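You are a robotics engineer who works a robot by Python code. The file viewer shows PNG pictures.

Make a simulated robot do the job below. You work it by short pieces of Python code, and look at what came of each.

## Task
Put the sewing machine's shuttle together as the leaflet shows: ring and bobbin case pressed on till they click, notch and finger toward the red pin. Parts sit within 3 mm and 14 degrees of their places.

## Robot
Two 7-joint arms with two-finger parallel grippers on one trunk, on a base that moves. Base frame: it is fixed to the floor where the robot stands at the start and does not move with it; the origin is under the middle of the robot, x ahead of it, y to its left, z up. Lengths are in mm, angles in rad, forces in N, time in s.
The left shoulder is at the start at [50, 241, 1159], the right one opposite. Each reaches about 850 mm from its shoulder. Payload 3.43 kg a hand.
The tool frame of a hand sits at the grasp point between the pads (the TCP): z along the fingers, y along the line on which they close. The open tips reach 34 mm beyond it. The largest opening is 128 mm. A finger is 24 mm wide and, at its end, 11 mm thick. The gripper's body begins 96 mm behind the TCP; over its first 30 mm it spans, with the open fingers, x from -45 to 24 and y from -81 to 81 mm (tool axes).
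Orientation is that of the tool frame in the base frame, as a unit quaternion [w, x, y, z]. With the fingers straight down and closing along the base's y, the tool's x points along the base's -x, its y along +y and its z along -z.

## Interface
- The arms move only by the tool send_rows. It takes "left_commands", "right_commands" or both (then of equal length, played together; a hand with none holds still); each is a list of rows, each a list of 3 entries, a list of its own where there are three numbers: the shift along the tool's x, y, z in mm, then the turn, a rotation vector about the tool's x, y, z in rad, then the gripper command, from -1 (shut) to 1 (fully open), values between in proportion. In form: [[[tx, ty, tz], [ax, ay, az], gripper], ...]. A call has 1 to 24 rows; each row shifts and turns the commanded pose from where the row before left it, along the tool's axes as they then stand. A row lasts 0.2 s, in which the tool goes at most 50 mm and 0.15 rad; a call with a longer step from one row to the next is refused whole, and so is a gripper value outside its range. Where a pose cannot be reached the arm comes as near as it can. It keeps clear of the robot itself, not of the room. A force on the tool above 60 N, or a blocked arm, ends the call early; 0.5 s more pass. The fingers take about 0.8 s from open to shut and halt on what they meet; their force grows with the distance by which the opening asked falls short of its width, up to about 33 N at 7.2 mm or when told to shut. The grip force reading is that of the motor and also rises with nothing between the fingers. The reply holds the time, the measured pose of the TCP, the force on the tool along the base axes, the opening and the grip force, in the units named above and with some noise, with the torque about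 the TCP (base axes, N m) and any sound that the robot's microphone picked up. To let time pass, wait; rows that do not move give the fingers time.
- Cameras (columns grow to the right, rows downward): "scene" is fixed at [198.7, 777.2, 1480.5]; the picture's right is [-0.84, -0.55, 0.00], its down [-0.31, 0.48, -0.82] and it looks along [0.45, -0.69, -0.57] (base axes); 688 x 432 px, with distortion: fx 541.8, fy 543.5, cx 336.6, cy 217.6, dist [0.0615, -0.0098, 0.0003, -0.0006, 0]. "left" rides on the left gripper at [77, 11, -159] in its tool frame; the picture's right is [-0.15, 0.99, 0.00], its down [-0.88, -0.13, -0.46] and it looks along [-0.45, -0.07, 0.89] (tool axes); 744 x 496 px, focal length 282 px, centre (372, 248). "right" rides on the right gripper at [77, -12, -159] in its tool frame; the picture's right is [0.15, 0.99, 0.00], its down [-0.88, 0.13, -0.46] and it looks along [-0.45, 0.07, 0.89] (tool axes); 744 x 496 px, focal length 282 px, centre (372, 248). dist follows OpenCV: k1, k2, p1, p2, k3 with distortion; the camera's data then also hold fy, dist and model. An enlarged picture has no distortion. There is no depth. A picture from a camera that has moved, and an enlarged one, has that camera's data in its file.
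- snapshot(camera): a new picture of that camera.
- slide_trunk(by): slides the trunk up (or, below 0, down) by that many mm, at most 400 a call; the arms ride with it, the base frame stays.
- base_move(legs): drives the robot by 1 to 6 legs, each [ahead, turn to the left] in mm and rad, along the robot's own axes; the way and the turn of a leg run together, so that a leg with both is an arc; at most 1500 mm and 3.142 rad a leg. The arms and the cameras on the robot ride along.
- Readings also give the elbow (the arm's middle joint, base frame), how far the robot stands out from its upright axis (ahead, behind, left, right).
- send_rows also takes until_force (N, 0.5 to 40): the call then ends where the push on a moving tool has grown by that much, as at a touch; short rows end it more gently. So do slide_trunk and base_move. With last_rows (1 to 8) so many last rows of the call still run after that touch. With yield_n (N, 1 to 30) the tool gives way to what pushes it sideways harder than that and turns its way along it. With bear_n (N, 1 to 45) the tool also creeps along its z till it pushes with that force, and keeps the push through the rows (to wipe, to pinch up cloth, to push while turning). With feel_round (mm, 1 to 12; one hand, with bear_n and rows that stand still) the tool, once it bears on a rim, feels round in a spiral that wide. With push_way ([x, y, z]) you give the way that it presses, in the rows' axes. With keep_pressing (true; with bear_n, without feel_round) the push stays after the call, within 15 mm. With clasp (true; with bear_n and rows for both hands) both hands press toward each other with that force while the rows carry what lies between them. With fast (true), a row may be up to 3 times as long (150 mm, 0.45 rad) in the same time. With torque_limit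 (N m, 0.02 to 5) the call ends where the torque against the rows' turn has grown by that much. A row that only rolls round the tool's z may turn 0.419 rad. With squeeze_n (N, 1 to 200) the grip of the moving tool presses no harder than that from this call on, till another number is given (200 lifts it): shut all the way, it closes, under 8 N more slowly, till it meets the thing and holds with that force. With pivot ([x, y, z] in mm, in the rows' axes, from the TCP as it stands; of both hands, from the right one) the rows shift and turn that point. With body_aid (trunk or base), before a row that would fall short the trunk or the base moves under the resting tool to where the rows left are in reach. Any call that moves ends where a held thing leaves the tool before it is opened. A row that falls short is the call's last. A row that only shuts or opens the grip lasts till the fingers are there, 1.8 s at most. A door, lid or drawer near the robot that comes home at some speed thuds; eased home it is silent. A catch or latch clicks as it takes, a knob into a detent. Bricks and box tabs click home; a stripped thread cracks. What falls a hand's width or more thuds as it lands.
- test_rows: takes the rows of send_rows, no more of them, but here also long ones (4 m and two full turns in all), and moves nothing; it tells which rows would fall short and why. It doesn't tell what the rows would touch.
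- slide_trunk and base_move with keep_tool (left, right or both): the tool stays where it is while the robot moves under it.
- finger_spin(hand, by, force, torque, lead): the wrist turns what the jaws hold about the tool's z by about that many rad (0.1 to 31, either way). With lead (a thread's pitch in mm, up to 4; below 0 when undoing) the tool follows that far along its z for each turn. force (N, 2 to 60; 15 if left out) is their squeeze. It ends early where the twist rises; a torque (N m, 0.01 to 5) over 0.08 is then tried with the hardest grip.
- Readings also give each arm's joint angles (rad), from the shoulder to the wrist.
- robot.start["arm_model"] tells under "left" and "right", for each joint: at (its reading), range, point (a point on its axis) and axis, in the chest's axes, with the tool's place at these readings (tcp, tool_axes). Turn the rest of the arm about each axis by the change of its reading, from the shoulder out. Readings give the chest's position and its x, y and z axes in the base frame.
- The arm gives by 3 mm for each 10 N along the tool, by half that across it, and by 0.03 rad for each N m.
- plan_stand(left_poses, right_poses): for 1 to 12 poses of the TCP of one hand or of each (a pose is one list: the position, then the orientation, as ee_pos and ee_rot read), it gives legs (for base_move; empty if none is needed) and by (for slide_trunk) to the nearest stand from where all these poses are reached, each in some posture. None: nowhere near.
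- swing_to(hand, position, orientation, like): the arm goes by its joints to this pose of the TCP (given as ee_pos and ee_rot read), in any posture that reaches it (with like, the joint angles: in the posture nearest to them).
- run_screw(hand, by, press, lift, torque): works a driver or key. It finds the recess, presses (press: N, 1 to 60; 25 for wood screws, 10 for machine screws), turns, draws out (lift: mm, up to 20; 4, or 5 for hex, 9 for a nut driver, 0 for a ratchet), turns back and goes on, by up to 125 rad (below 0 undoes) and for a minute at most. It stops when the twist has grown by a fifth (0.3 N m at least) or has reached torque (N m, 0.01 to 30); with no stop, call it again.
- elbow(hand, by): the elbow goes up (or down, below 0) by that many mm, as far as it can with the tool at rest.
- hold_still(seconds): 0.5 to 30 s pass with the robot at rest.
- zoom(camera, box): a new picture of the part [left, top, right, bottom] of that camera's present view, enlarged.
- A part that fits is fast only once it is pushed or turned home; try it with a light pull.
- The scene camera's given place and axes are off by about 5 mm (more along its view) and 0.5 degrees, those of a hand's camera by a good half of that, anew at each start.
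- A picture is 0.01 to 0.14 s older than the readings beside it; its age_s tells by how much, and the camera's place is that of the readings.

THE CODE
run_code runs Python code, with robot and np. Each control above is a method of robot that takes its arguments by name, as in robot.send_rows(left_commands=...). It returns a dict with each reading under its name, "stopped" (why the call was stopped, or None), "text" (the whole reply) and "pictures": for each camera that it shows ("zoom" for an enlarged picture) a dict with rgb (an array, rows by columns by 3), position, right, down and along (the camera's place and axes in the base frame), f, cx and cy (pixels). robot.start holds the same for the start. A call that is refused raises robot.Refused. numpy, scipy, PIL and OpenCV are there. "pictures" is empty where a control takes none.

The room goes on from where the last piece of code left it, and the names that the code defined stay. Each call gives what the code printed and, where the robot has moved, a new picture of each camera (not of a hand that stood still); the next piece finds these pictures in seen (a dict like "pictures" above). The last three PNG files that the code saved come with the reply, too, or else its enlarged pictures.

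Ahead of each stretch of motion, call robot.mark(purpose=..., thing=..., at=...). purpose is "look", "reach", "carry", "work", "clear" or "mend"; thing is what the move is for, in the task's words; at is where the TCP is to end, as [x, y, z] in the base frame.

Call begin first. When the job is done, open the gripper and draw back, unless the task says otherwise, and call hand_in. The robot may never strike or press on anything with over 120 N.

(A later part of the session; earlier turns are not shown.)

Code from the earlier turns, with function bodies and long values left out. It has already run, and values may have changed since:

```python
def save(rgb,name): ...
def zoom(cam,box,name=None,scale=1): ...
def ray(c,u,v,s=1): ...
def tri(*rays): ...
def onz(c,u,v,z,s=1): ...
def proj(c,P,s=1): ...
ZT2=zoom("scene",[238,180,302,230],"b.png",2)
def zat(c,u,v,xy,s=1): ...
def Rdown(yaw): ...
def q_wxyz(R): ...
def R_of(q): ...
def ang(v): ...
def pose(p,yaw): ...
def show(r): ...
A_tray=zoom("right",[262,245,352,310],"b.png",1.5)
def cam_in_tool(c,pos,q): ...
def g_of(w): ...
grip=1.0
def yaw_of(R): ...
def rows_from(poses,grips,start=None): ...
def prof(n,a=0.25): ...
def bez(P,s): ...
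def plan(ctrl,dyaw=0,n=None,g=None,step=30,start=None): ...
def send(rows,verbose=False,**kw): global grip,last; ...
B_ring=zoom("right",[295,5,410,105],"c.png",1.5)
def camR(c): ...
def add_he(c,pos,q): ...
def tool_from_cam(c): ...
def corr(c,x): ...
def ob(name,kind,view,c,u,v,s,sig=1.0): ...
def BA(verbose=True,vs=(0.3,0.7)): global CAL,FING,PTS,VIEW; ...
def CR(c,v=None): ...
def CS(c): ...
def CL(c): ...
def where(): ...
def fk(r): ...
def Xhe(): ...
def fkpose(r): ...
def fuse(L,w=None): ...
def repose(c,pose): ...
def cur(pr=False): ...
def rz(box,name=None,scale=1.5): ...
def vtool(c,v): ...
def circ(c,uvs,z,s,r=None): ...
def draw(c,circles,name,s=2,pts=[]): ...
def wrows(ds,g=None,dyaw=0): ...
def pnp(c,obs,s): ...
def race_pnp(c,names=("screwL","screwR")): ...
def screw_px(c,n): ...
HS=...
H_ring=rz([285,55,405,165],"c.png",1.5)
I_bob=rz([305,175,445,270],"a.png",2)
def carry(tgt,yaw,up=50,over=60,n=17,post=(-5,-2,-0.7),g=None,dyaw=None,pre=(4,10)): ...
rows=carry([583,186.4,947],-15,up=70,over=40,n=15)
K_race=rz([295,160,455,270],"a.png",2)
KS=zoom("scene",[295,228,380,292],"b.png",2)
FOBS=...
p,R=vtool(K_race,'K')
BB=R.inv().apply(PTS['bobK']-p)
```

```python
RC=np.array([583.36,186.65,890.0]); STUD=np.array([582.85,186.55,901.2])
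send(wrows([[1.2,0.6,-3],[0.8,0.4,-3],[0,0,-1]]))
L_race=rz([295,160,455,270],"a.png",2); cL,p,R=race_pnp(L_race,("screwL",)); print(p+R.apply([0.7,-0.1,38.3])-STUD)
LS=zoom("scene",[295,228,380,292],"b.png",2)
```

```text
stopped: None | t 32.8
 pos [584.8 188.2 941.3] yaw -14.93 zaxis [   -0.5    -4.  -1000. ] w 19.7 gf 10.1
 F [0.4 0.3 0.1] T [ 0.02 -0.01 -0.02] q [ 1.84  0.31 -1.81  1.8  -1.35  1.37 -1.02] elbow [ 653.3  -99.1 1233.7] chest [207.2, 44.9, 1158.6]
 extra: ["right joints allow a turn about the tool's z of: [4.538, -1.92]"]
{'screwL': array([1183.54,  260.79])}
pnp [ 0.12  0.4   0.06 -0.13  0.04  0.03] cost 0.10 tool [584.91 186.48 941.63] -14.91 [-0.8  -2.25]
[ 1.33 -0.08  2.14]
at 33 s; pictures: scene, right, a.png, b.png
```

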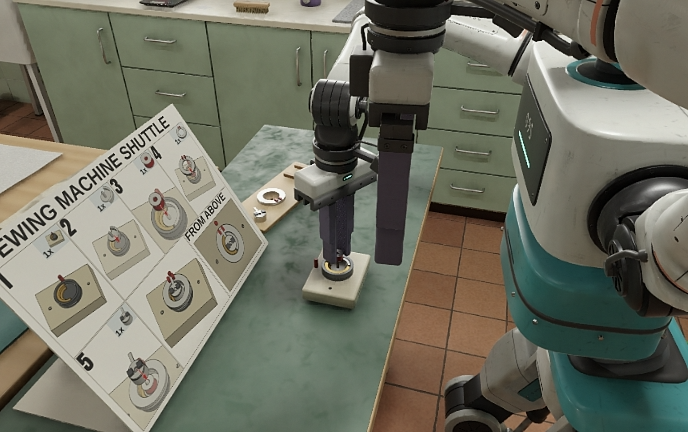

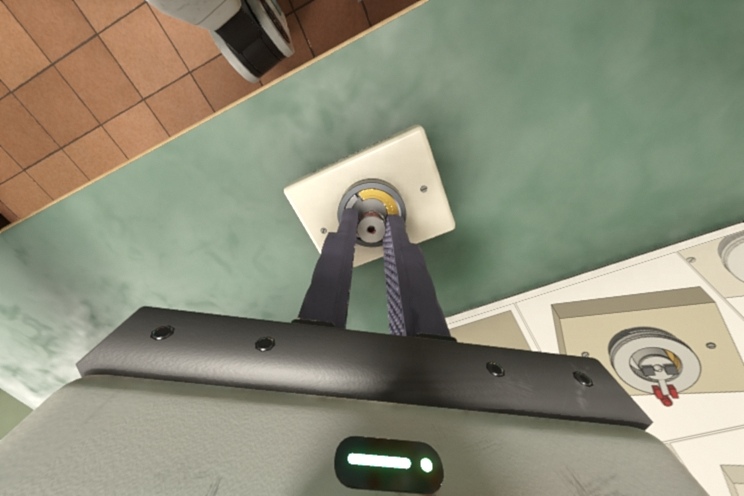

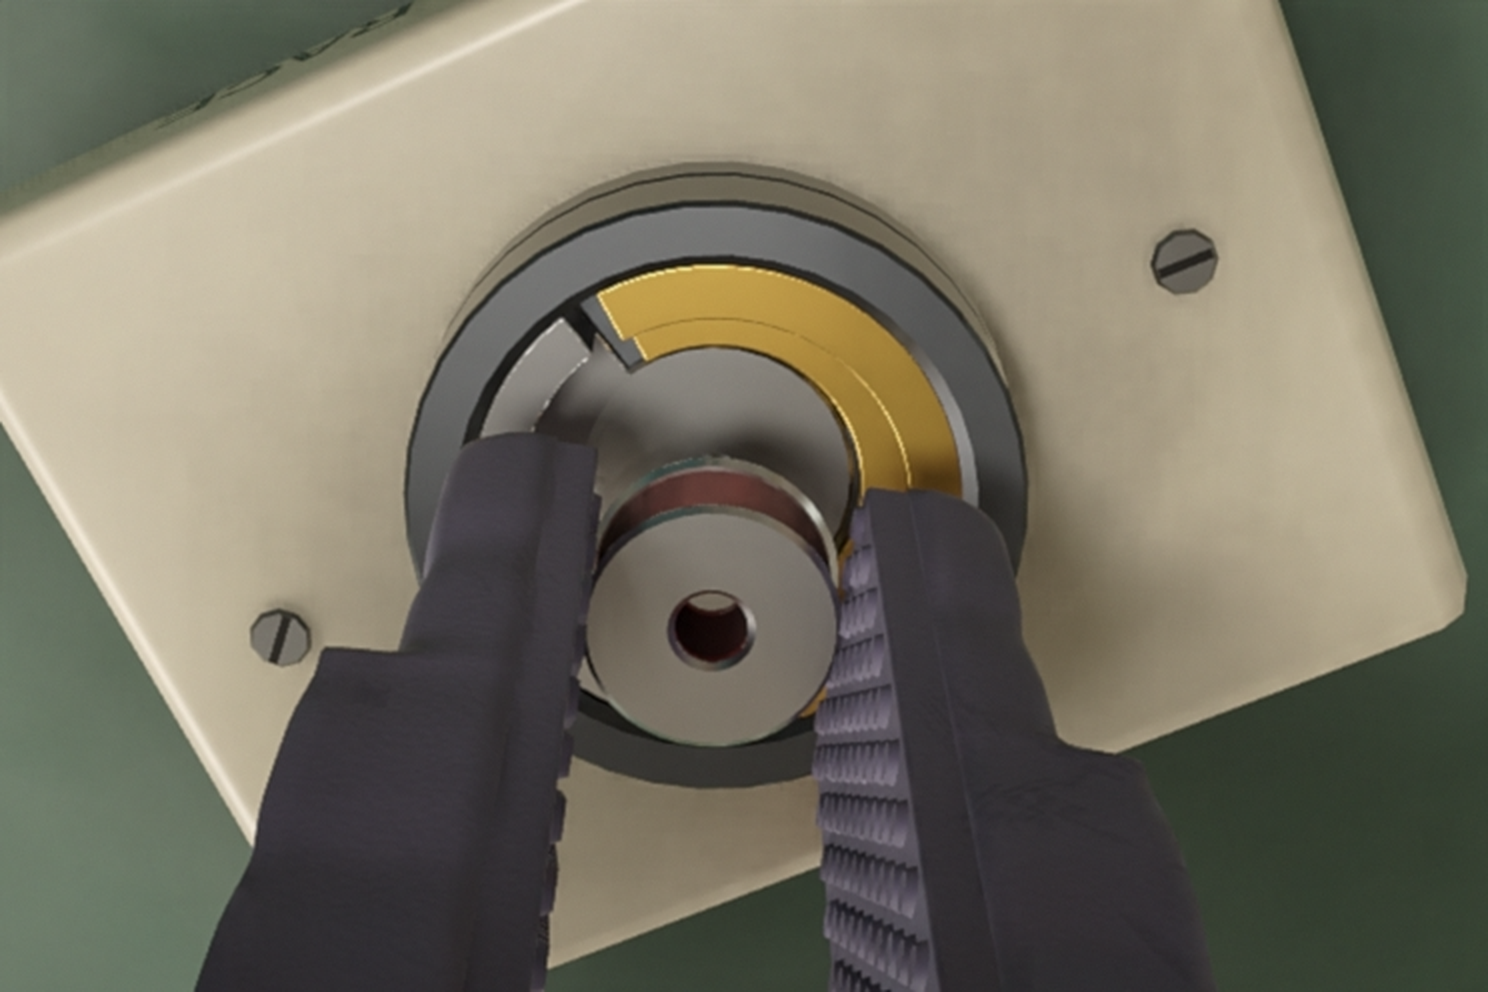

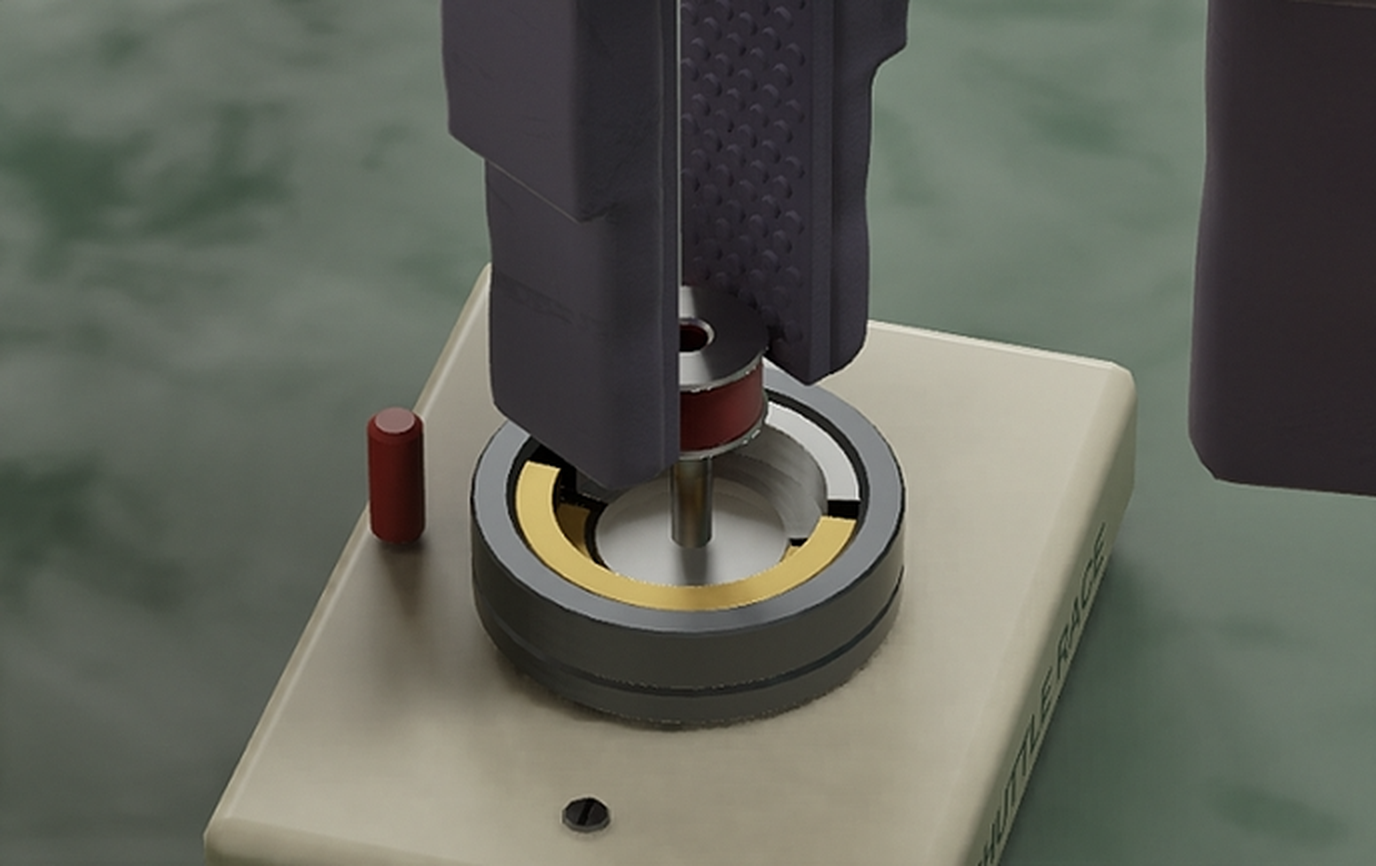

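```python
send(wrows([[-0.7,0,-0.8],[-0.3,0,-1.2]]+[[0,0,-2]]*2+[[0,0,-3]]*3+[[0,0,-1.5]]),until_force=3)
M_race=rz([295,160,455,270],"a.png",2); cL,p,R=race_pnp(M_race,("screwL",)); print(p+R.apply([0.7,-0.1,38.3])-STUD)
MS=zoom("scene",[295,228,380,292],"b.png",2)
```

```text
stopped: stopped in row 8 (right hand): the force on the tool changed by as much as was asked; the commanded pose now lies on the row's line, as far along as the tool got | t 34.9
 pos [583.2 186.5 931. ] yaw -14.93 zaxis [    0.     0. -1000.] w 19.7 gf 9.6
 F [ 1.6  0.6 -0.4] T [ 0.05 -0.08 -0.03] q [ 1.82  0.31 -1.82  1.81 -1.38  1.35 -1.  ] elbow [ 650.6  -98.7 1227.1] chest [207.0, 45.6, 1158.4]
 extra: ["right joints allow a turn about the tool's z of: [4.538, -1.92]", "stopped in row 8 (right hand): the force on the tool changed by as much as was asked; the commanded pose now lies on the row's line, as far along as the tool got"]
{'screwL': array([1206.4 ,  321.27])}
pnp [-0.14  0.24  0.07 -0.08 -0.05  0.01] cost 0.04 tool [582.69 186.27 930.35] -14.91 [ 0.47 -0.08]
[-0.84 -0.2  -9.15]
at 35 s; pictures: scene, right, a.png, b.png
```

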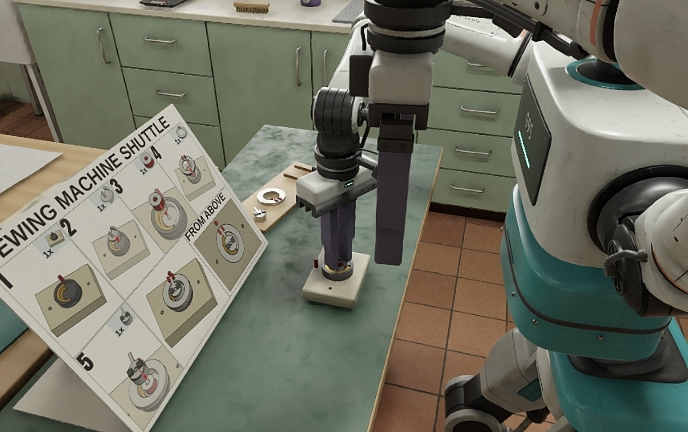

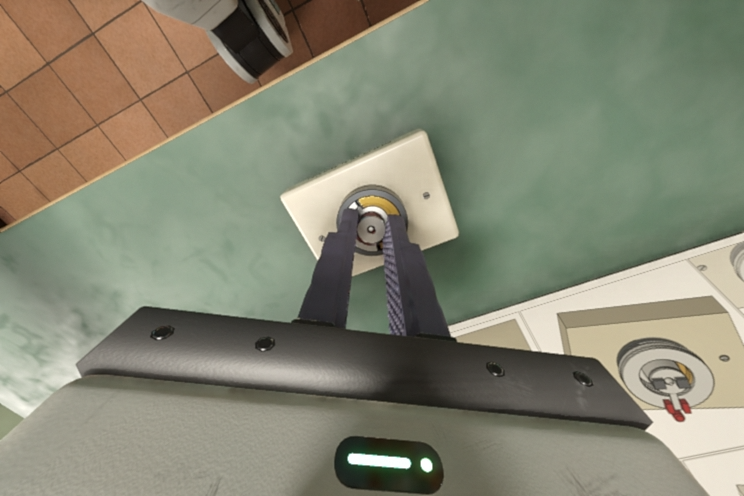

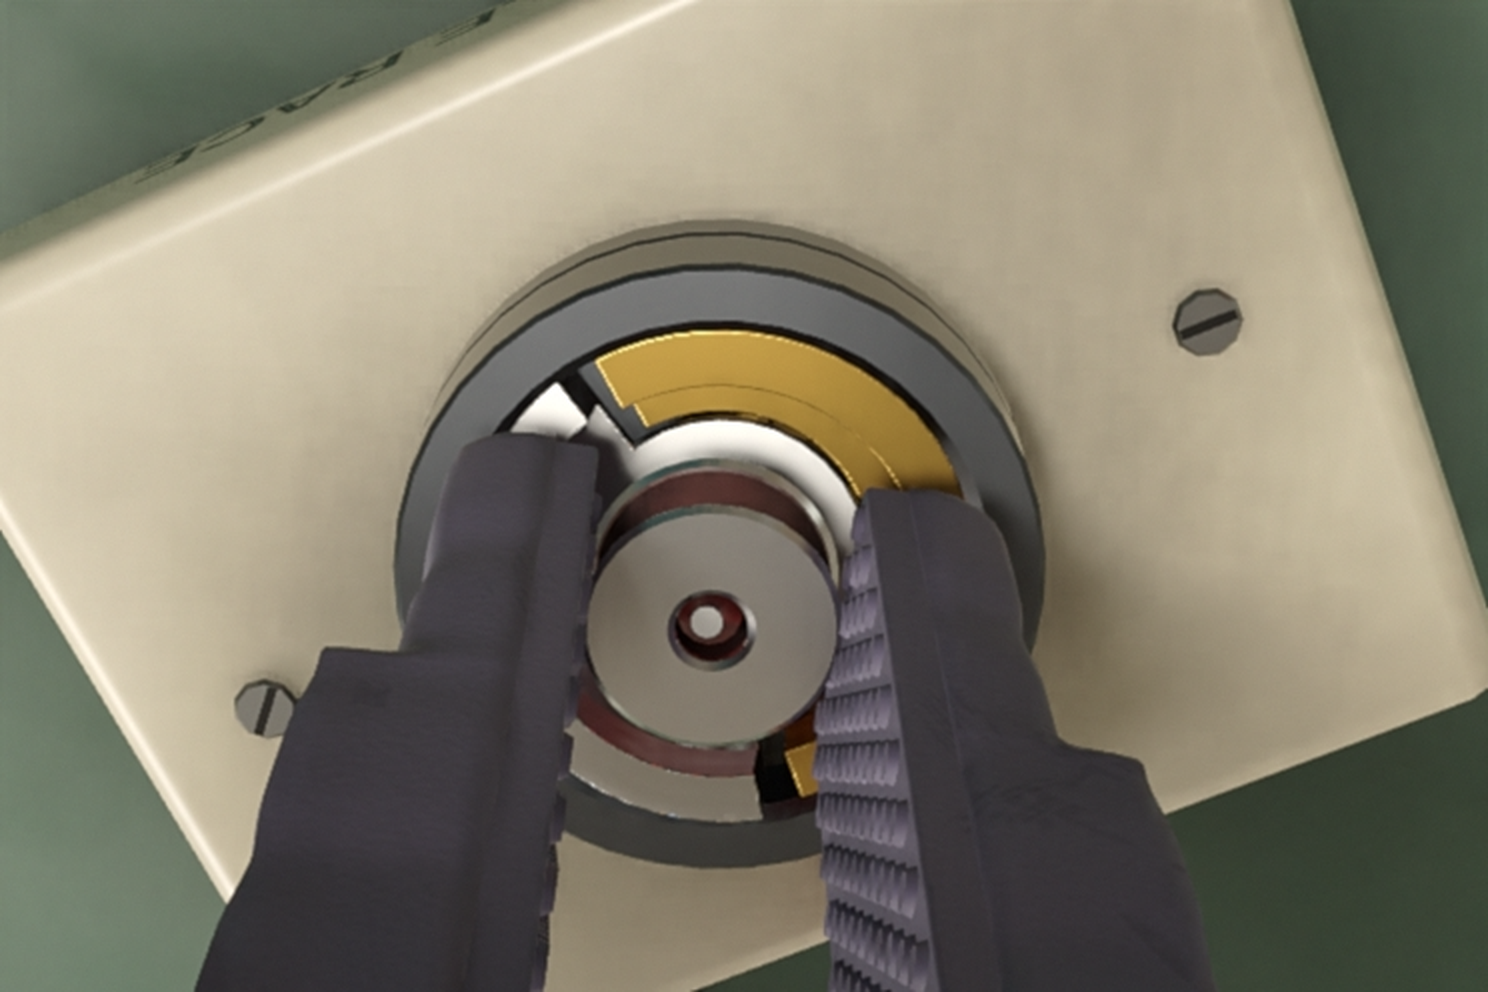

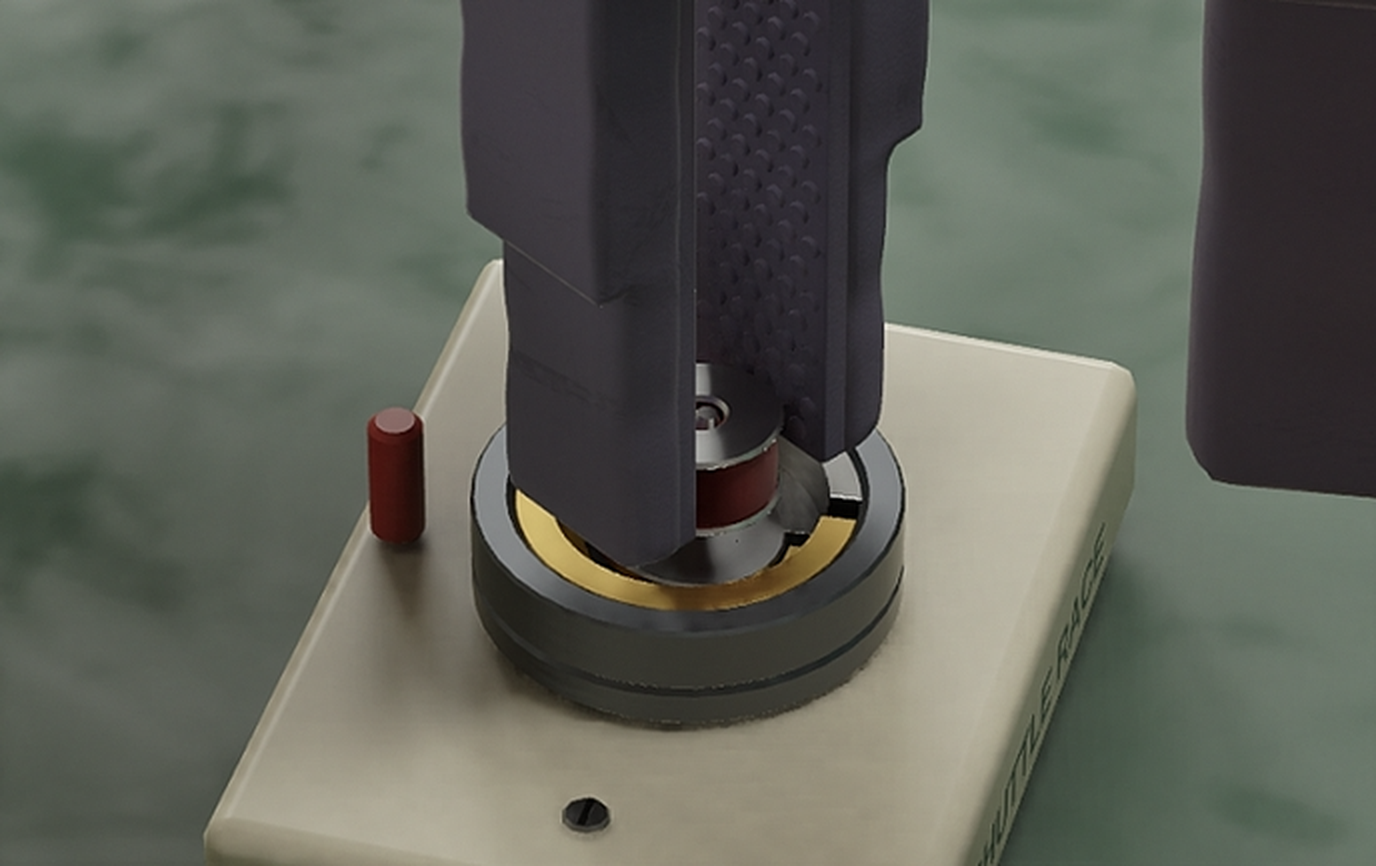

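```python
send(wrows([[0.7,0.25,-0.5],[0.4,0.1,-1.5],[0,0,-1.7],[0,0,-1.3]]),until_force=6)
M_race=rz([295,160,455,270],"a.png",2); cL,p,R=race_pnp(M_race,("screwL",)); print(p+R.apply([0.7,-0.1,38.3])-STUD)
MS=zoom("scene",[295,228,380,292],"b.png",2)
```

```text
stopped: None | t 36.0
 pos [584.3 186.9 925.7] yaw -14.93 zaxis [   -0.3    -2.  -1000. ] w 19.6 gf 10.1
 F [ 0.3 -1.6  3.8] T [ 0.03 -0.03  0.02] q [ 1.81  0.31 -1.83  1.8  -1.38  1.34 -1.01] elbow [ 652.8  -99.8 1225. ] chest [206.5, 45.3, 1158.5]
 extra: ["right joints allow a turn about the tool's z of: [4.538, -1.92]"]
{'screwL': array([1208.28,  325.37])}
pnp [ 0.41  0.68  0.05 -0.21  0.12  0.06] cost 0.34 tool [584.11 187.1  925.08] -14.89 [-1.19 -2.5 ]
[  0.52   0.54 -14.42]
at 36 s; pictures: scene, right, a.png, b.png
```

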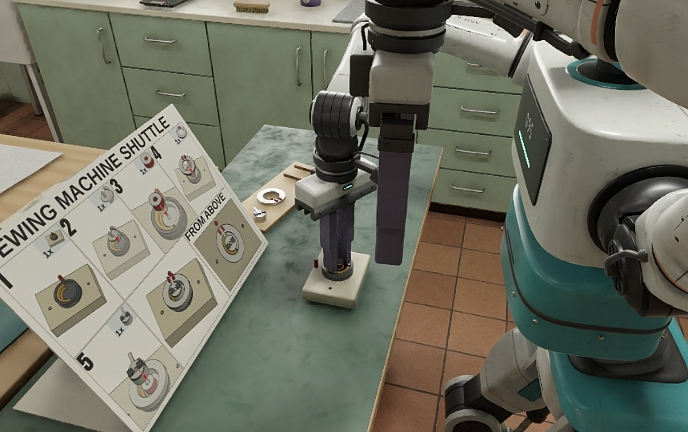

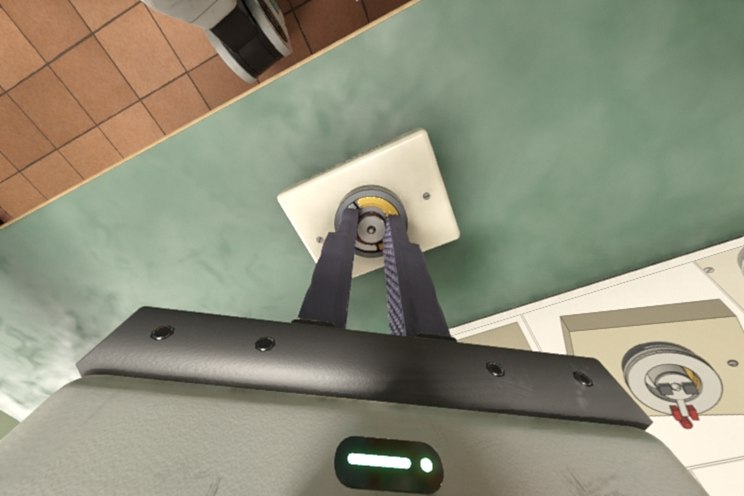

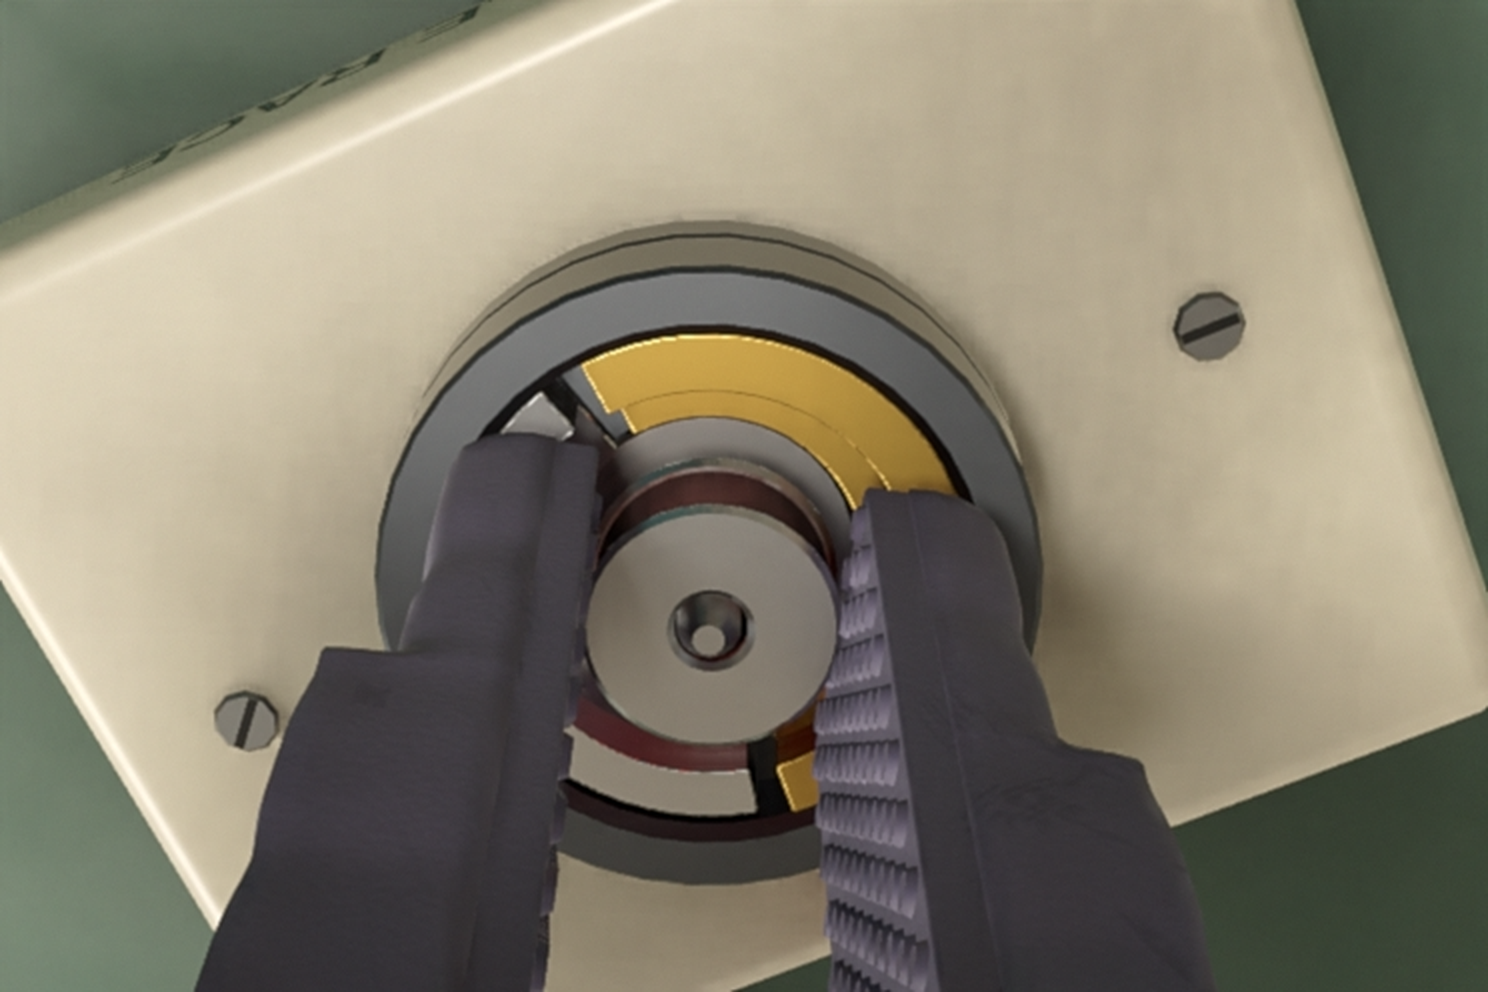

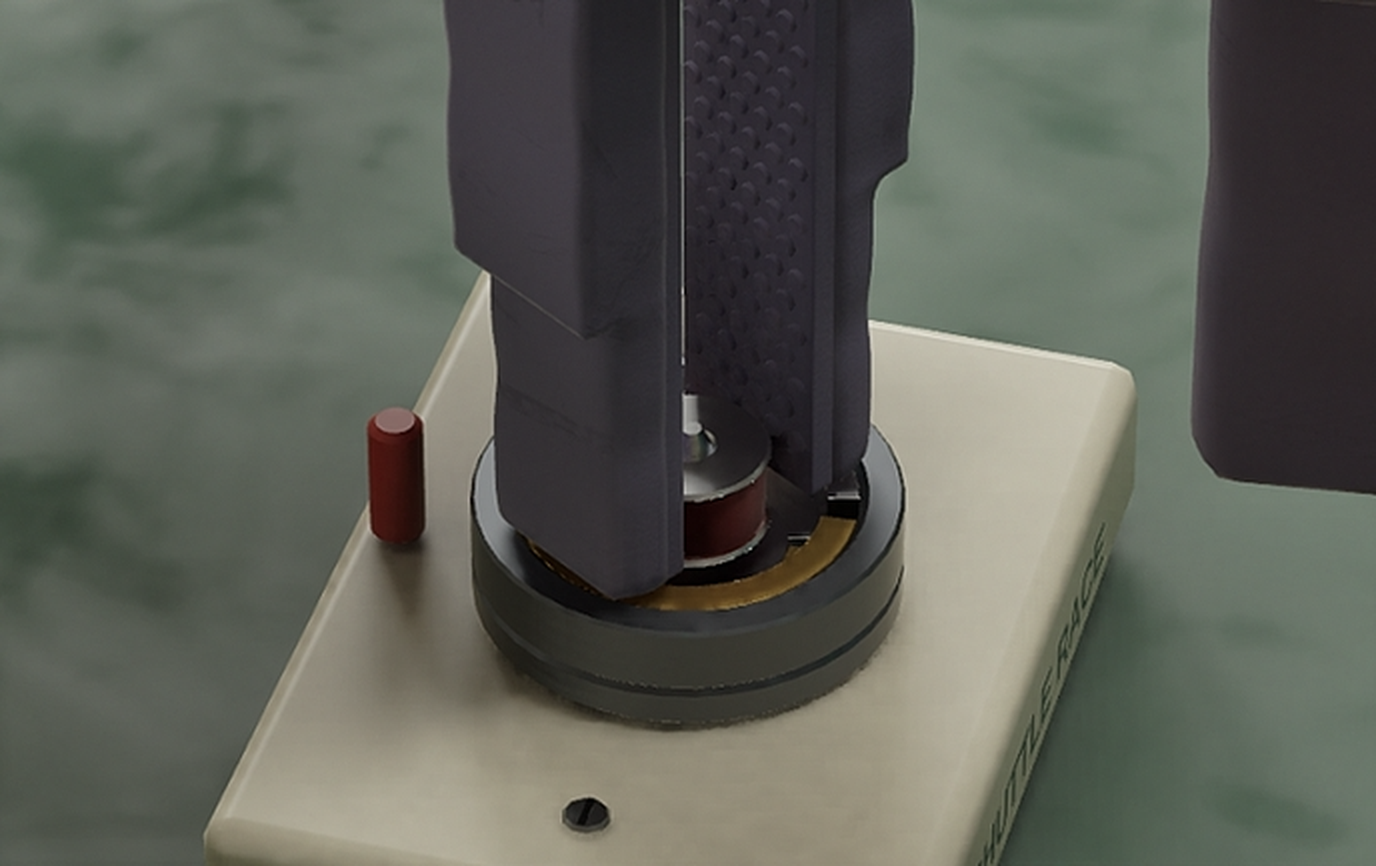

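```python
for zz in (864.5,865.5,866.5):
    print(zz,circ(CR(H_ring,'H'),[(545,44),(853,373),(572,702),(262,370),(765,138),(775,597),(355,604),(347,136)],zz,1.5),
      circ(CR(B_ring,'B'),[(545,31),(832,370),(555,707),(270,360),(750,130),(752,604),(352,604),(352,125)],zz,1.5),
      circ(CS(ZT2),[(460,288),(730,140),(951,255),(680,403),(540,185),(880,172),(520,363)],zz,2),
      circ(CR(A_tray,'A'),[(146,300),(345,471),(506,345),(300,168),(215,425),(462,427)],zz,1.5))
RING=np.r_[circ(CR(H_ring,'H'),[(545,44),(853,373),(572,702),(262,370),(765,138),(775,597),(355,604),(347,136)],865.3,1.5)[0][:2],865.5]
print(RING,ang((PTS['n1']+PTS['n2'])/2-RING),ang(PTS['n2']-PTS['n1'])+270)
p,R=cur()
robot.mark(purpose="clear",thing="bobbin",at=list(p+[0,0,20]))
send([[[0,0,-0.8],[0,0,0],g_of(30)]])
rows=carry([RING[0],RING[1],915],-15.8,up=50,over=70,n=14,pre=(6,13),g=lambda i,n: g_of(30+(76-30)*min(1,(i+1)/8)))
robot.mark(purpose="reach",thing="ring",at=[RING[0],RING[1],894])
send(rows); cur(True)
N_ring=rz([295,160,455,270],"a.png",2)
NS=zoom("scene",[295,228,380,292],"b.png",2)
```

```text
864.5 (array([838.62,  50.04,  29.6 ]), 0.312) (array([838.68,  50.  ,  29.61]), 0.272) (array([839.46,  49.3 ,  29.44]), 0.178) (array([839.33,  50.09,  29.44]), 0.273)
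865.5 (array([838.7 ,  50.09,  29.46]), 0.311) (array([838.72,  49.87,  29.5 ]), 0.271) (array([838.42,  50.48,  29.39]), 0.178) (array([838.61,  50.04,  29.38]), 0.272)
866.5 (array([838.78,  50.14,  29.32]), 0.309) (array([838.77,  49.74,  29.39]), 0.27) (array([837.38,  51.67,  29.34]), 0.178) (array([837.89,  50.  ,  29.31]), 0.272)
[838.68  50.08 865.5 ] 164.50885346749416 164.12064339280533
stopped: None | t 37.2
 pos [584.2 186.9 925.8] yaw -14.93 zaxis [   -0.3    -2.  -1000. ] w 29.9 gf 0.0
 F [ 0.1 -0.1  0.3] T [ 0.01  0.   -0.02] q [ 1.81  0.31 -1.83  1.8  -1.38  1.34 -1.01] elbow [ 652.8  -99.8 1225. ] chest [206.8, 45.5, 1158.4]
 extra: ["right joints allow a turn about the tool's z of: [4.538, -1.92]"]
19 max turn 0.001 max step 28.7 every row is in reach
stopped: None | t 41.3
 pos [839.3  51.  915.2] yaw -15.40 zaxis [    0.5     4.  -1000. ] w 75.4 gf 0.0
 F [-0.5  0.7 -0.6] T [ 0.   -0.01  0.02] q [ 1.7   0.61 -1.83  1.2  -1.4   1.43 -1.87] elbow [ 658.4 -186.8 1186.4] chest [206.8, 45.5, 1158.7]
 extra: ["right joints allow a turn about the tool's z of: [5.061, -1.047]"]
    [839.3  51.  915.2] -15.40 [0.54 3.96]
    [839.21  48.73 915.01] -15.49 [-0.76  3.83]
    [838.38  50.49 914.04] -15.60 [-1.83  4.42]
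at 41 s; pictures: scene, right, a.png, b.png
```

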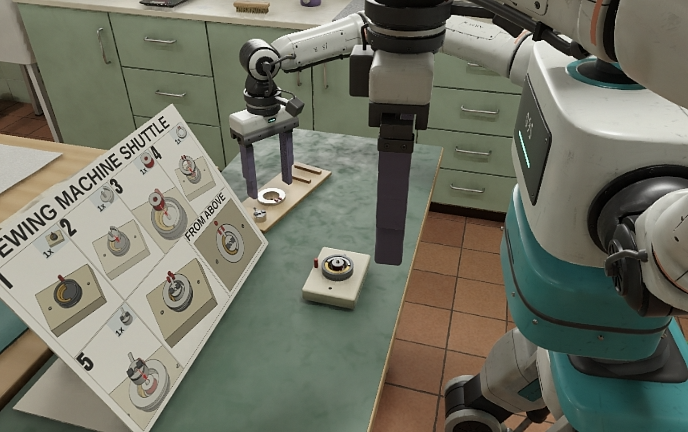

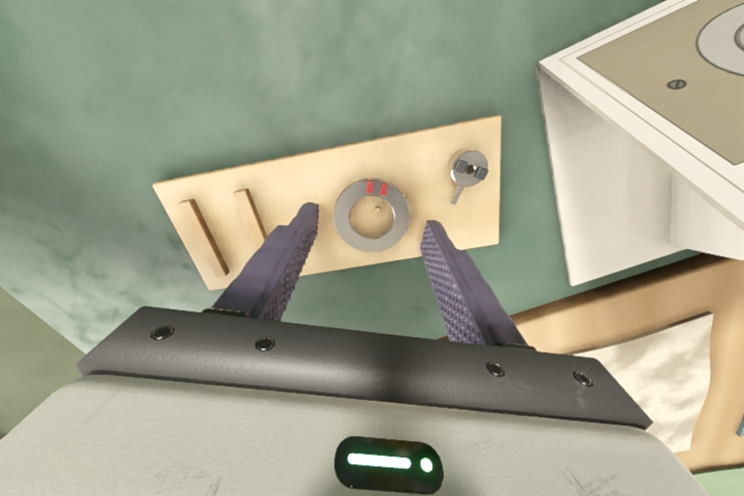

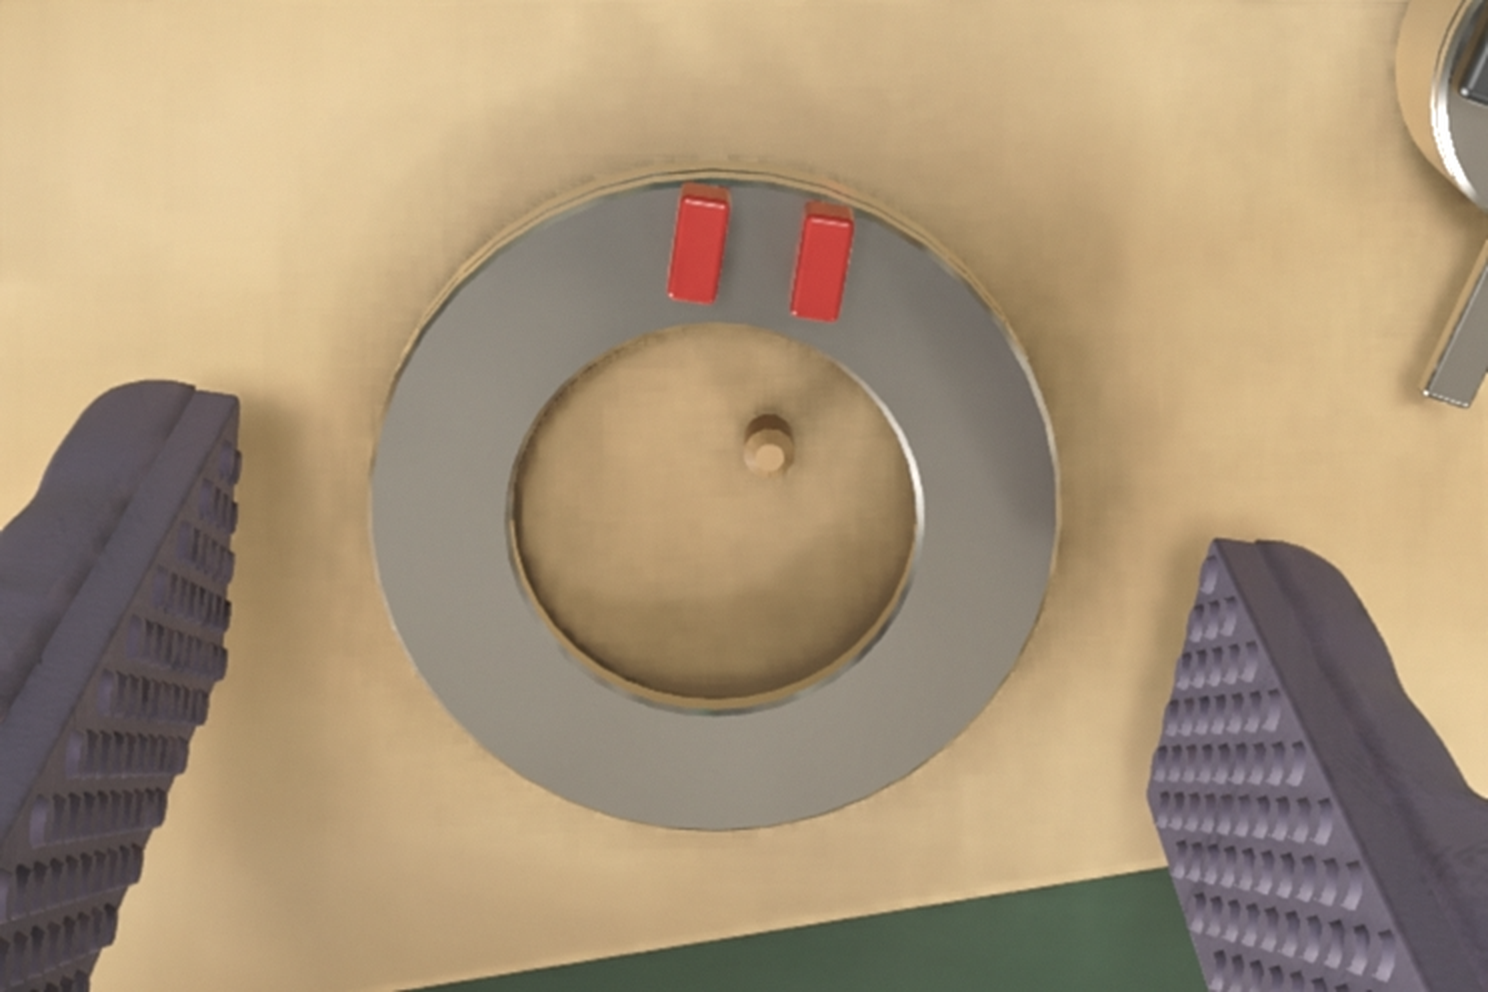

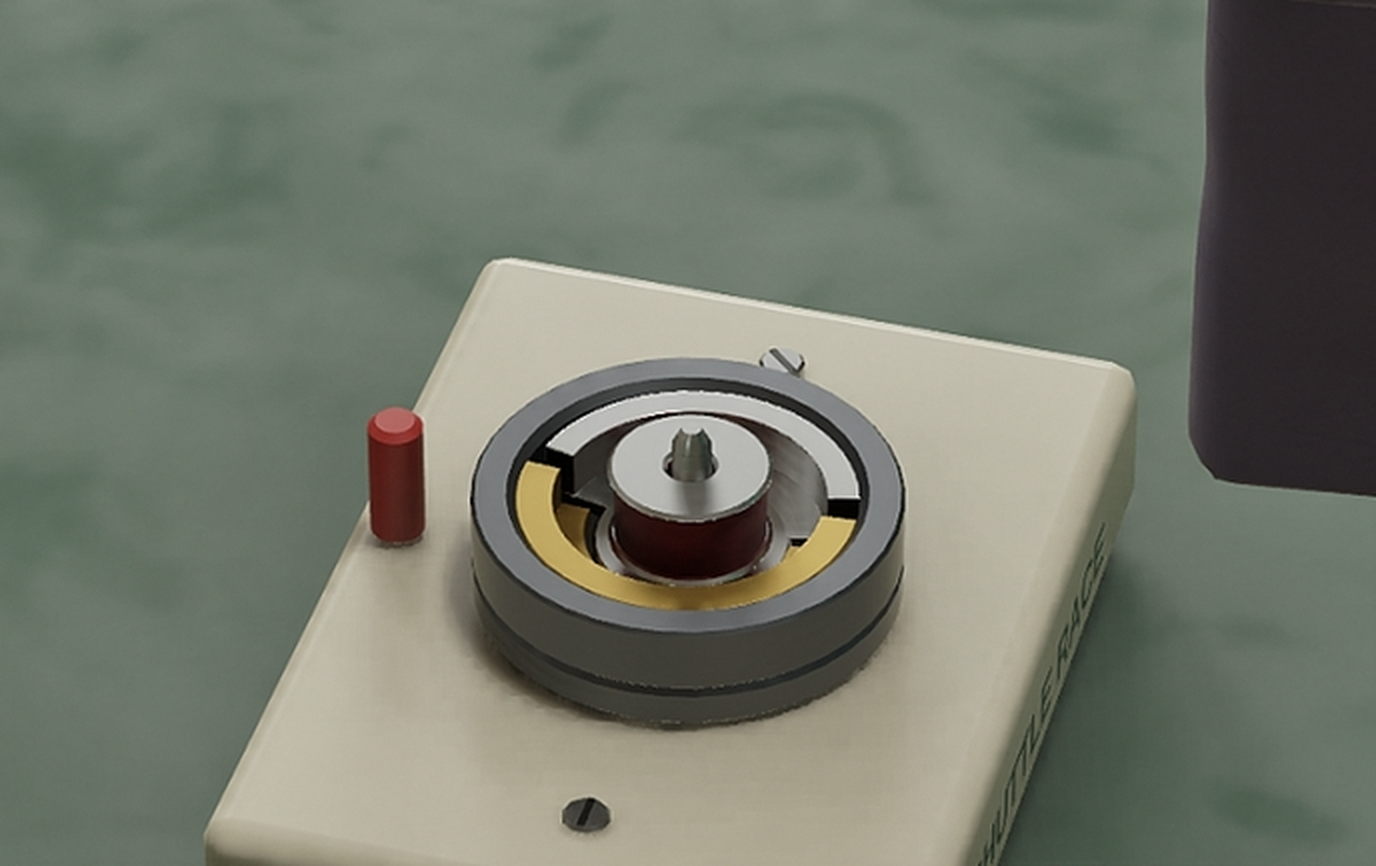

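```python
N_case=rz([420,140,520,212],"c.png",2)
N_full=repose(robot.snapshot(camera="right")['pictures']['right'],cur())
ob("peg",'R','N',N_ring,769,458,2);ob("n1",'R','N',N_ring,822,268,2);ob("n2",'R','N',N_ring,699,249,2)
cN,p,R=pnp(N_ring,{'peg':(769,458),'n1':(822,268),'n2':(699,249)},2)
d=np.array([RING[0],RING[1],894.0])-p; print(d)
send(wrows([d*[0.4,0.4,0.2],d*[0.4,0.4,0.24],d*[0.2,0.2,0.24],d*[0,0,0.2],d*[0,0,0.12]],g=g_of(70)),until_force=4)
O_ring=rz([295,170,455,280],"a.png",2); cur(True)
OS=zoom("scene",[238,170,305,215],"b.png",2)
```

```text
pnp [-0.49  0.63  1.11  0.   -0.17 -0.01] cost 3.30 tool [839.88  49.49 913.94] -15.52 [-0.87  3.96]
[ -1.2    0.59 -19.94]
stopped: None | t 42.8
 pos [838.5  51.5 895.7] yaw -15.40 zaxis [    0.5     4.  -1000. ] w 70.2 gf 0.1
 F [-0.2 -0.6 -0.3] T [ 0.03  0.01 -0.01] q [ 1.66  0.61 -1.84  1.2  -1.42  1.4  -1.87] elbow [ 659.6 -190.6 1178.5] chest [206.8, 45.5, 1158.7]
 extra: ["right joints allow a turn about the tool's z of: [5.061, -1.047]"]
    [838.5  51.5 895.7] -15.40 [0.54 3.96]
    [839.06  49.72 894.5 ] -15.57 [0.3  2.05]
    [838.04  51.56 893.91] -15.50 [-1.24  3.34]
at 43 s; pictures: scene, right, c.png, a.png, b.png
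```

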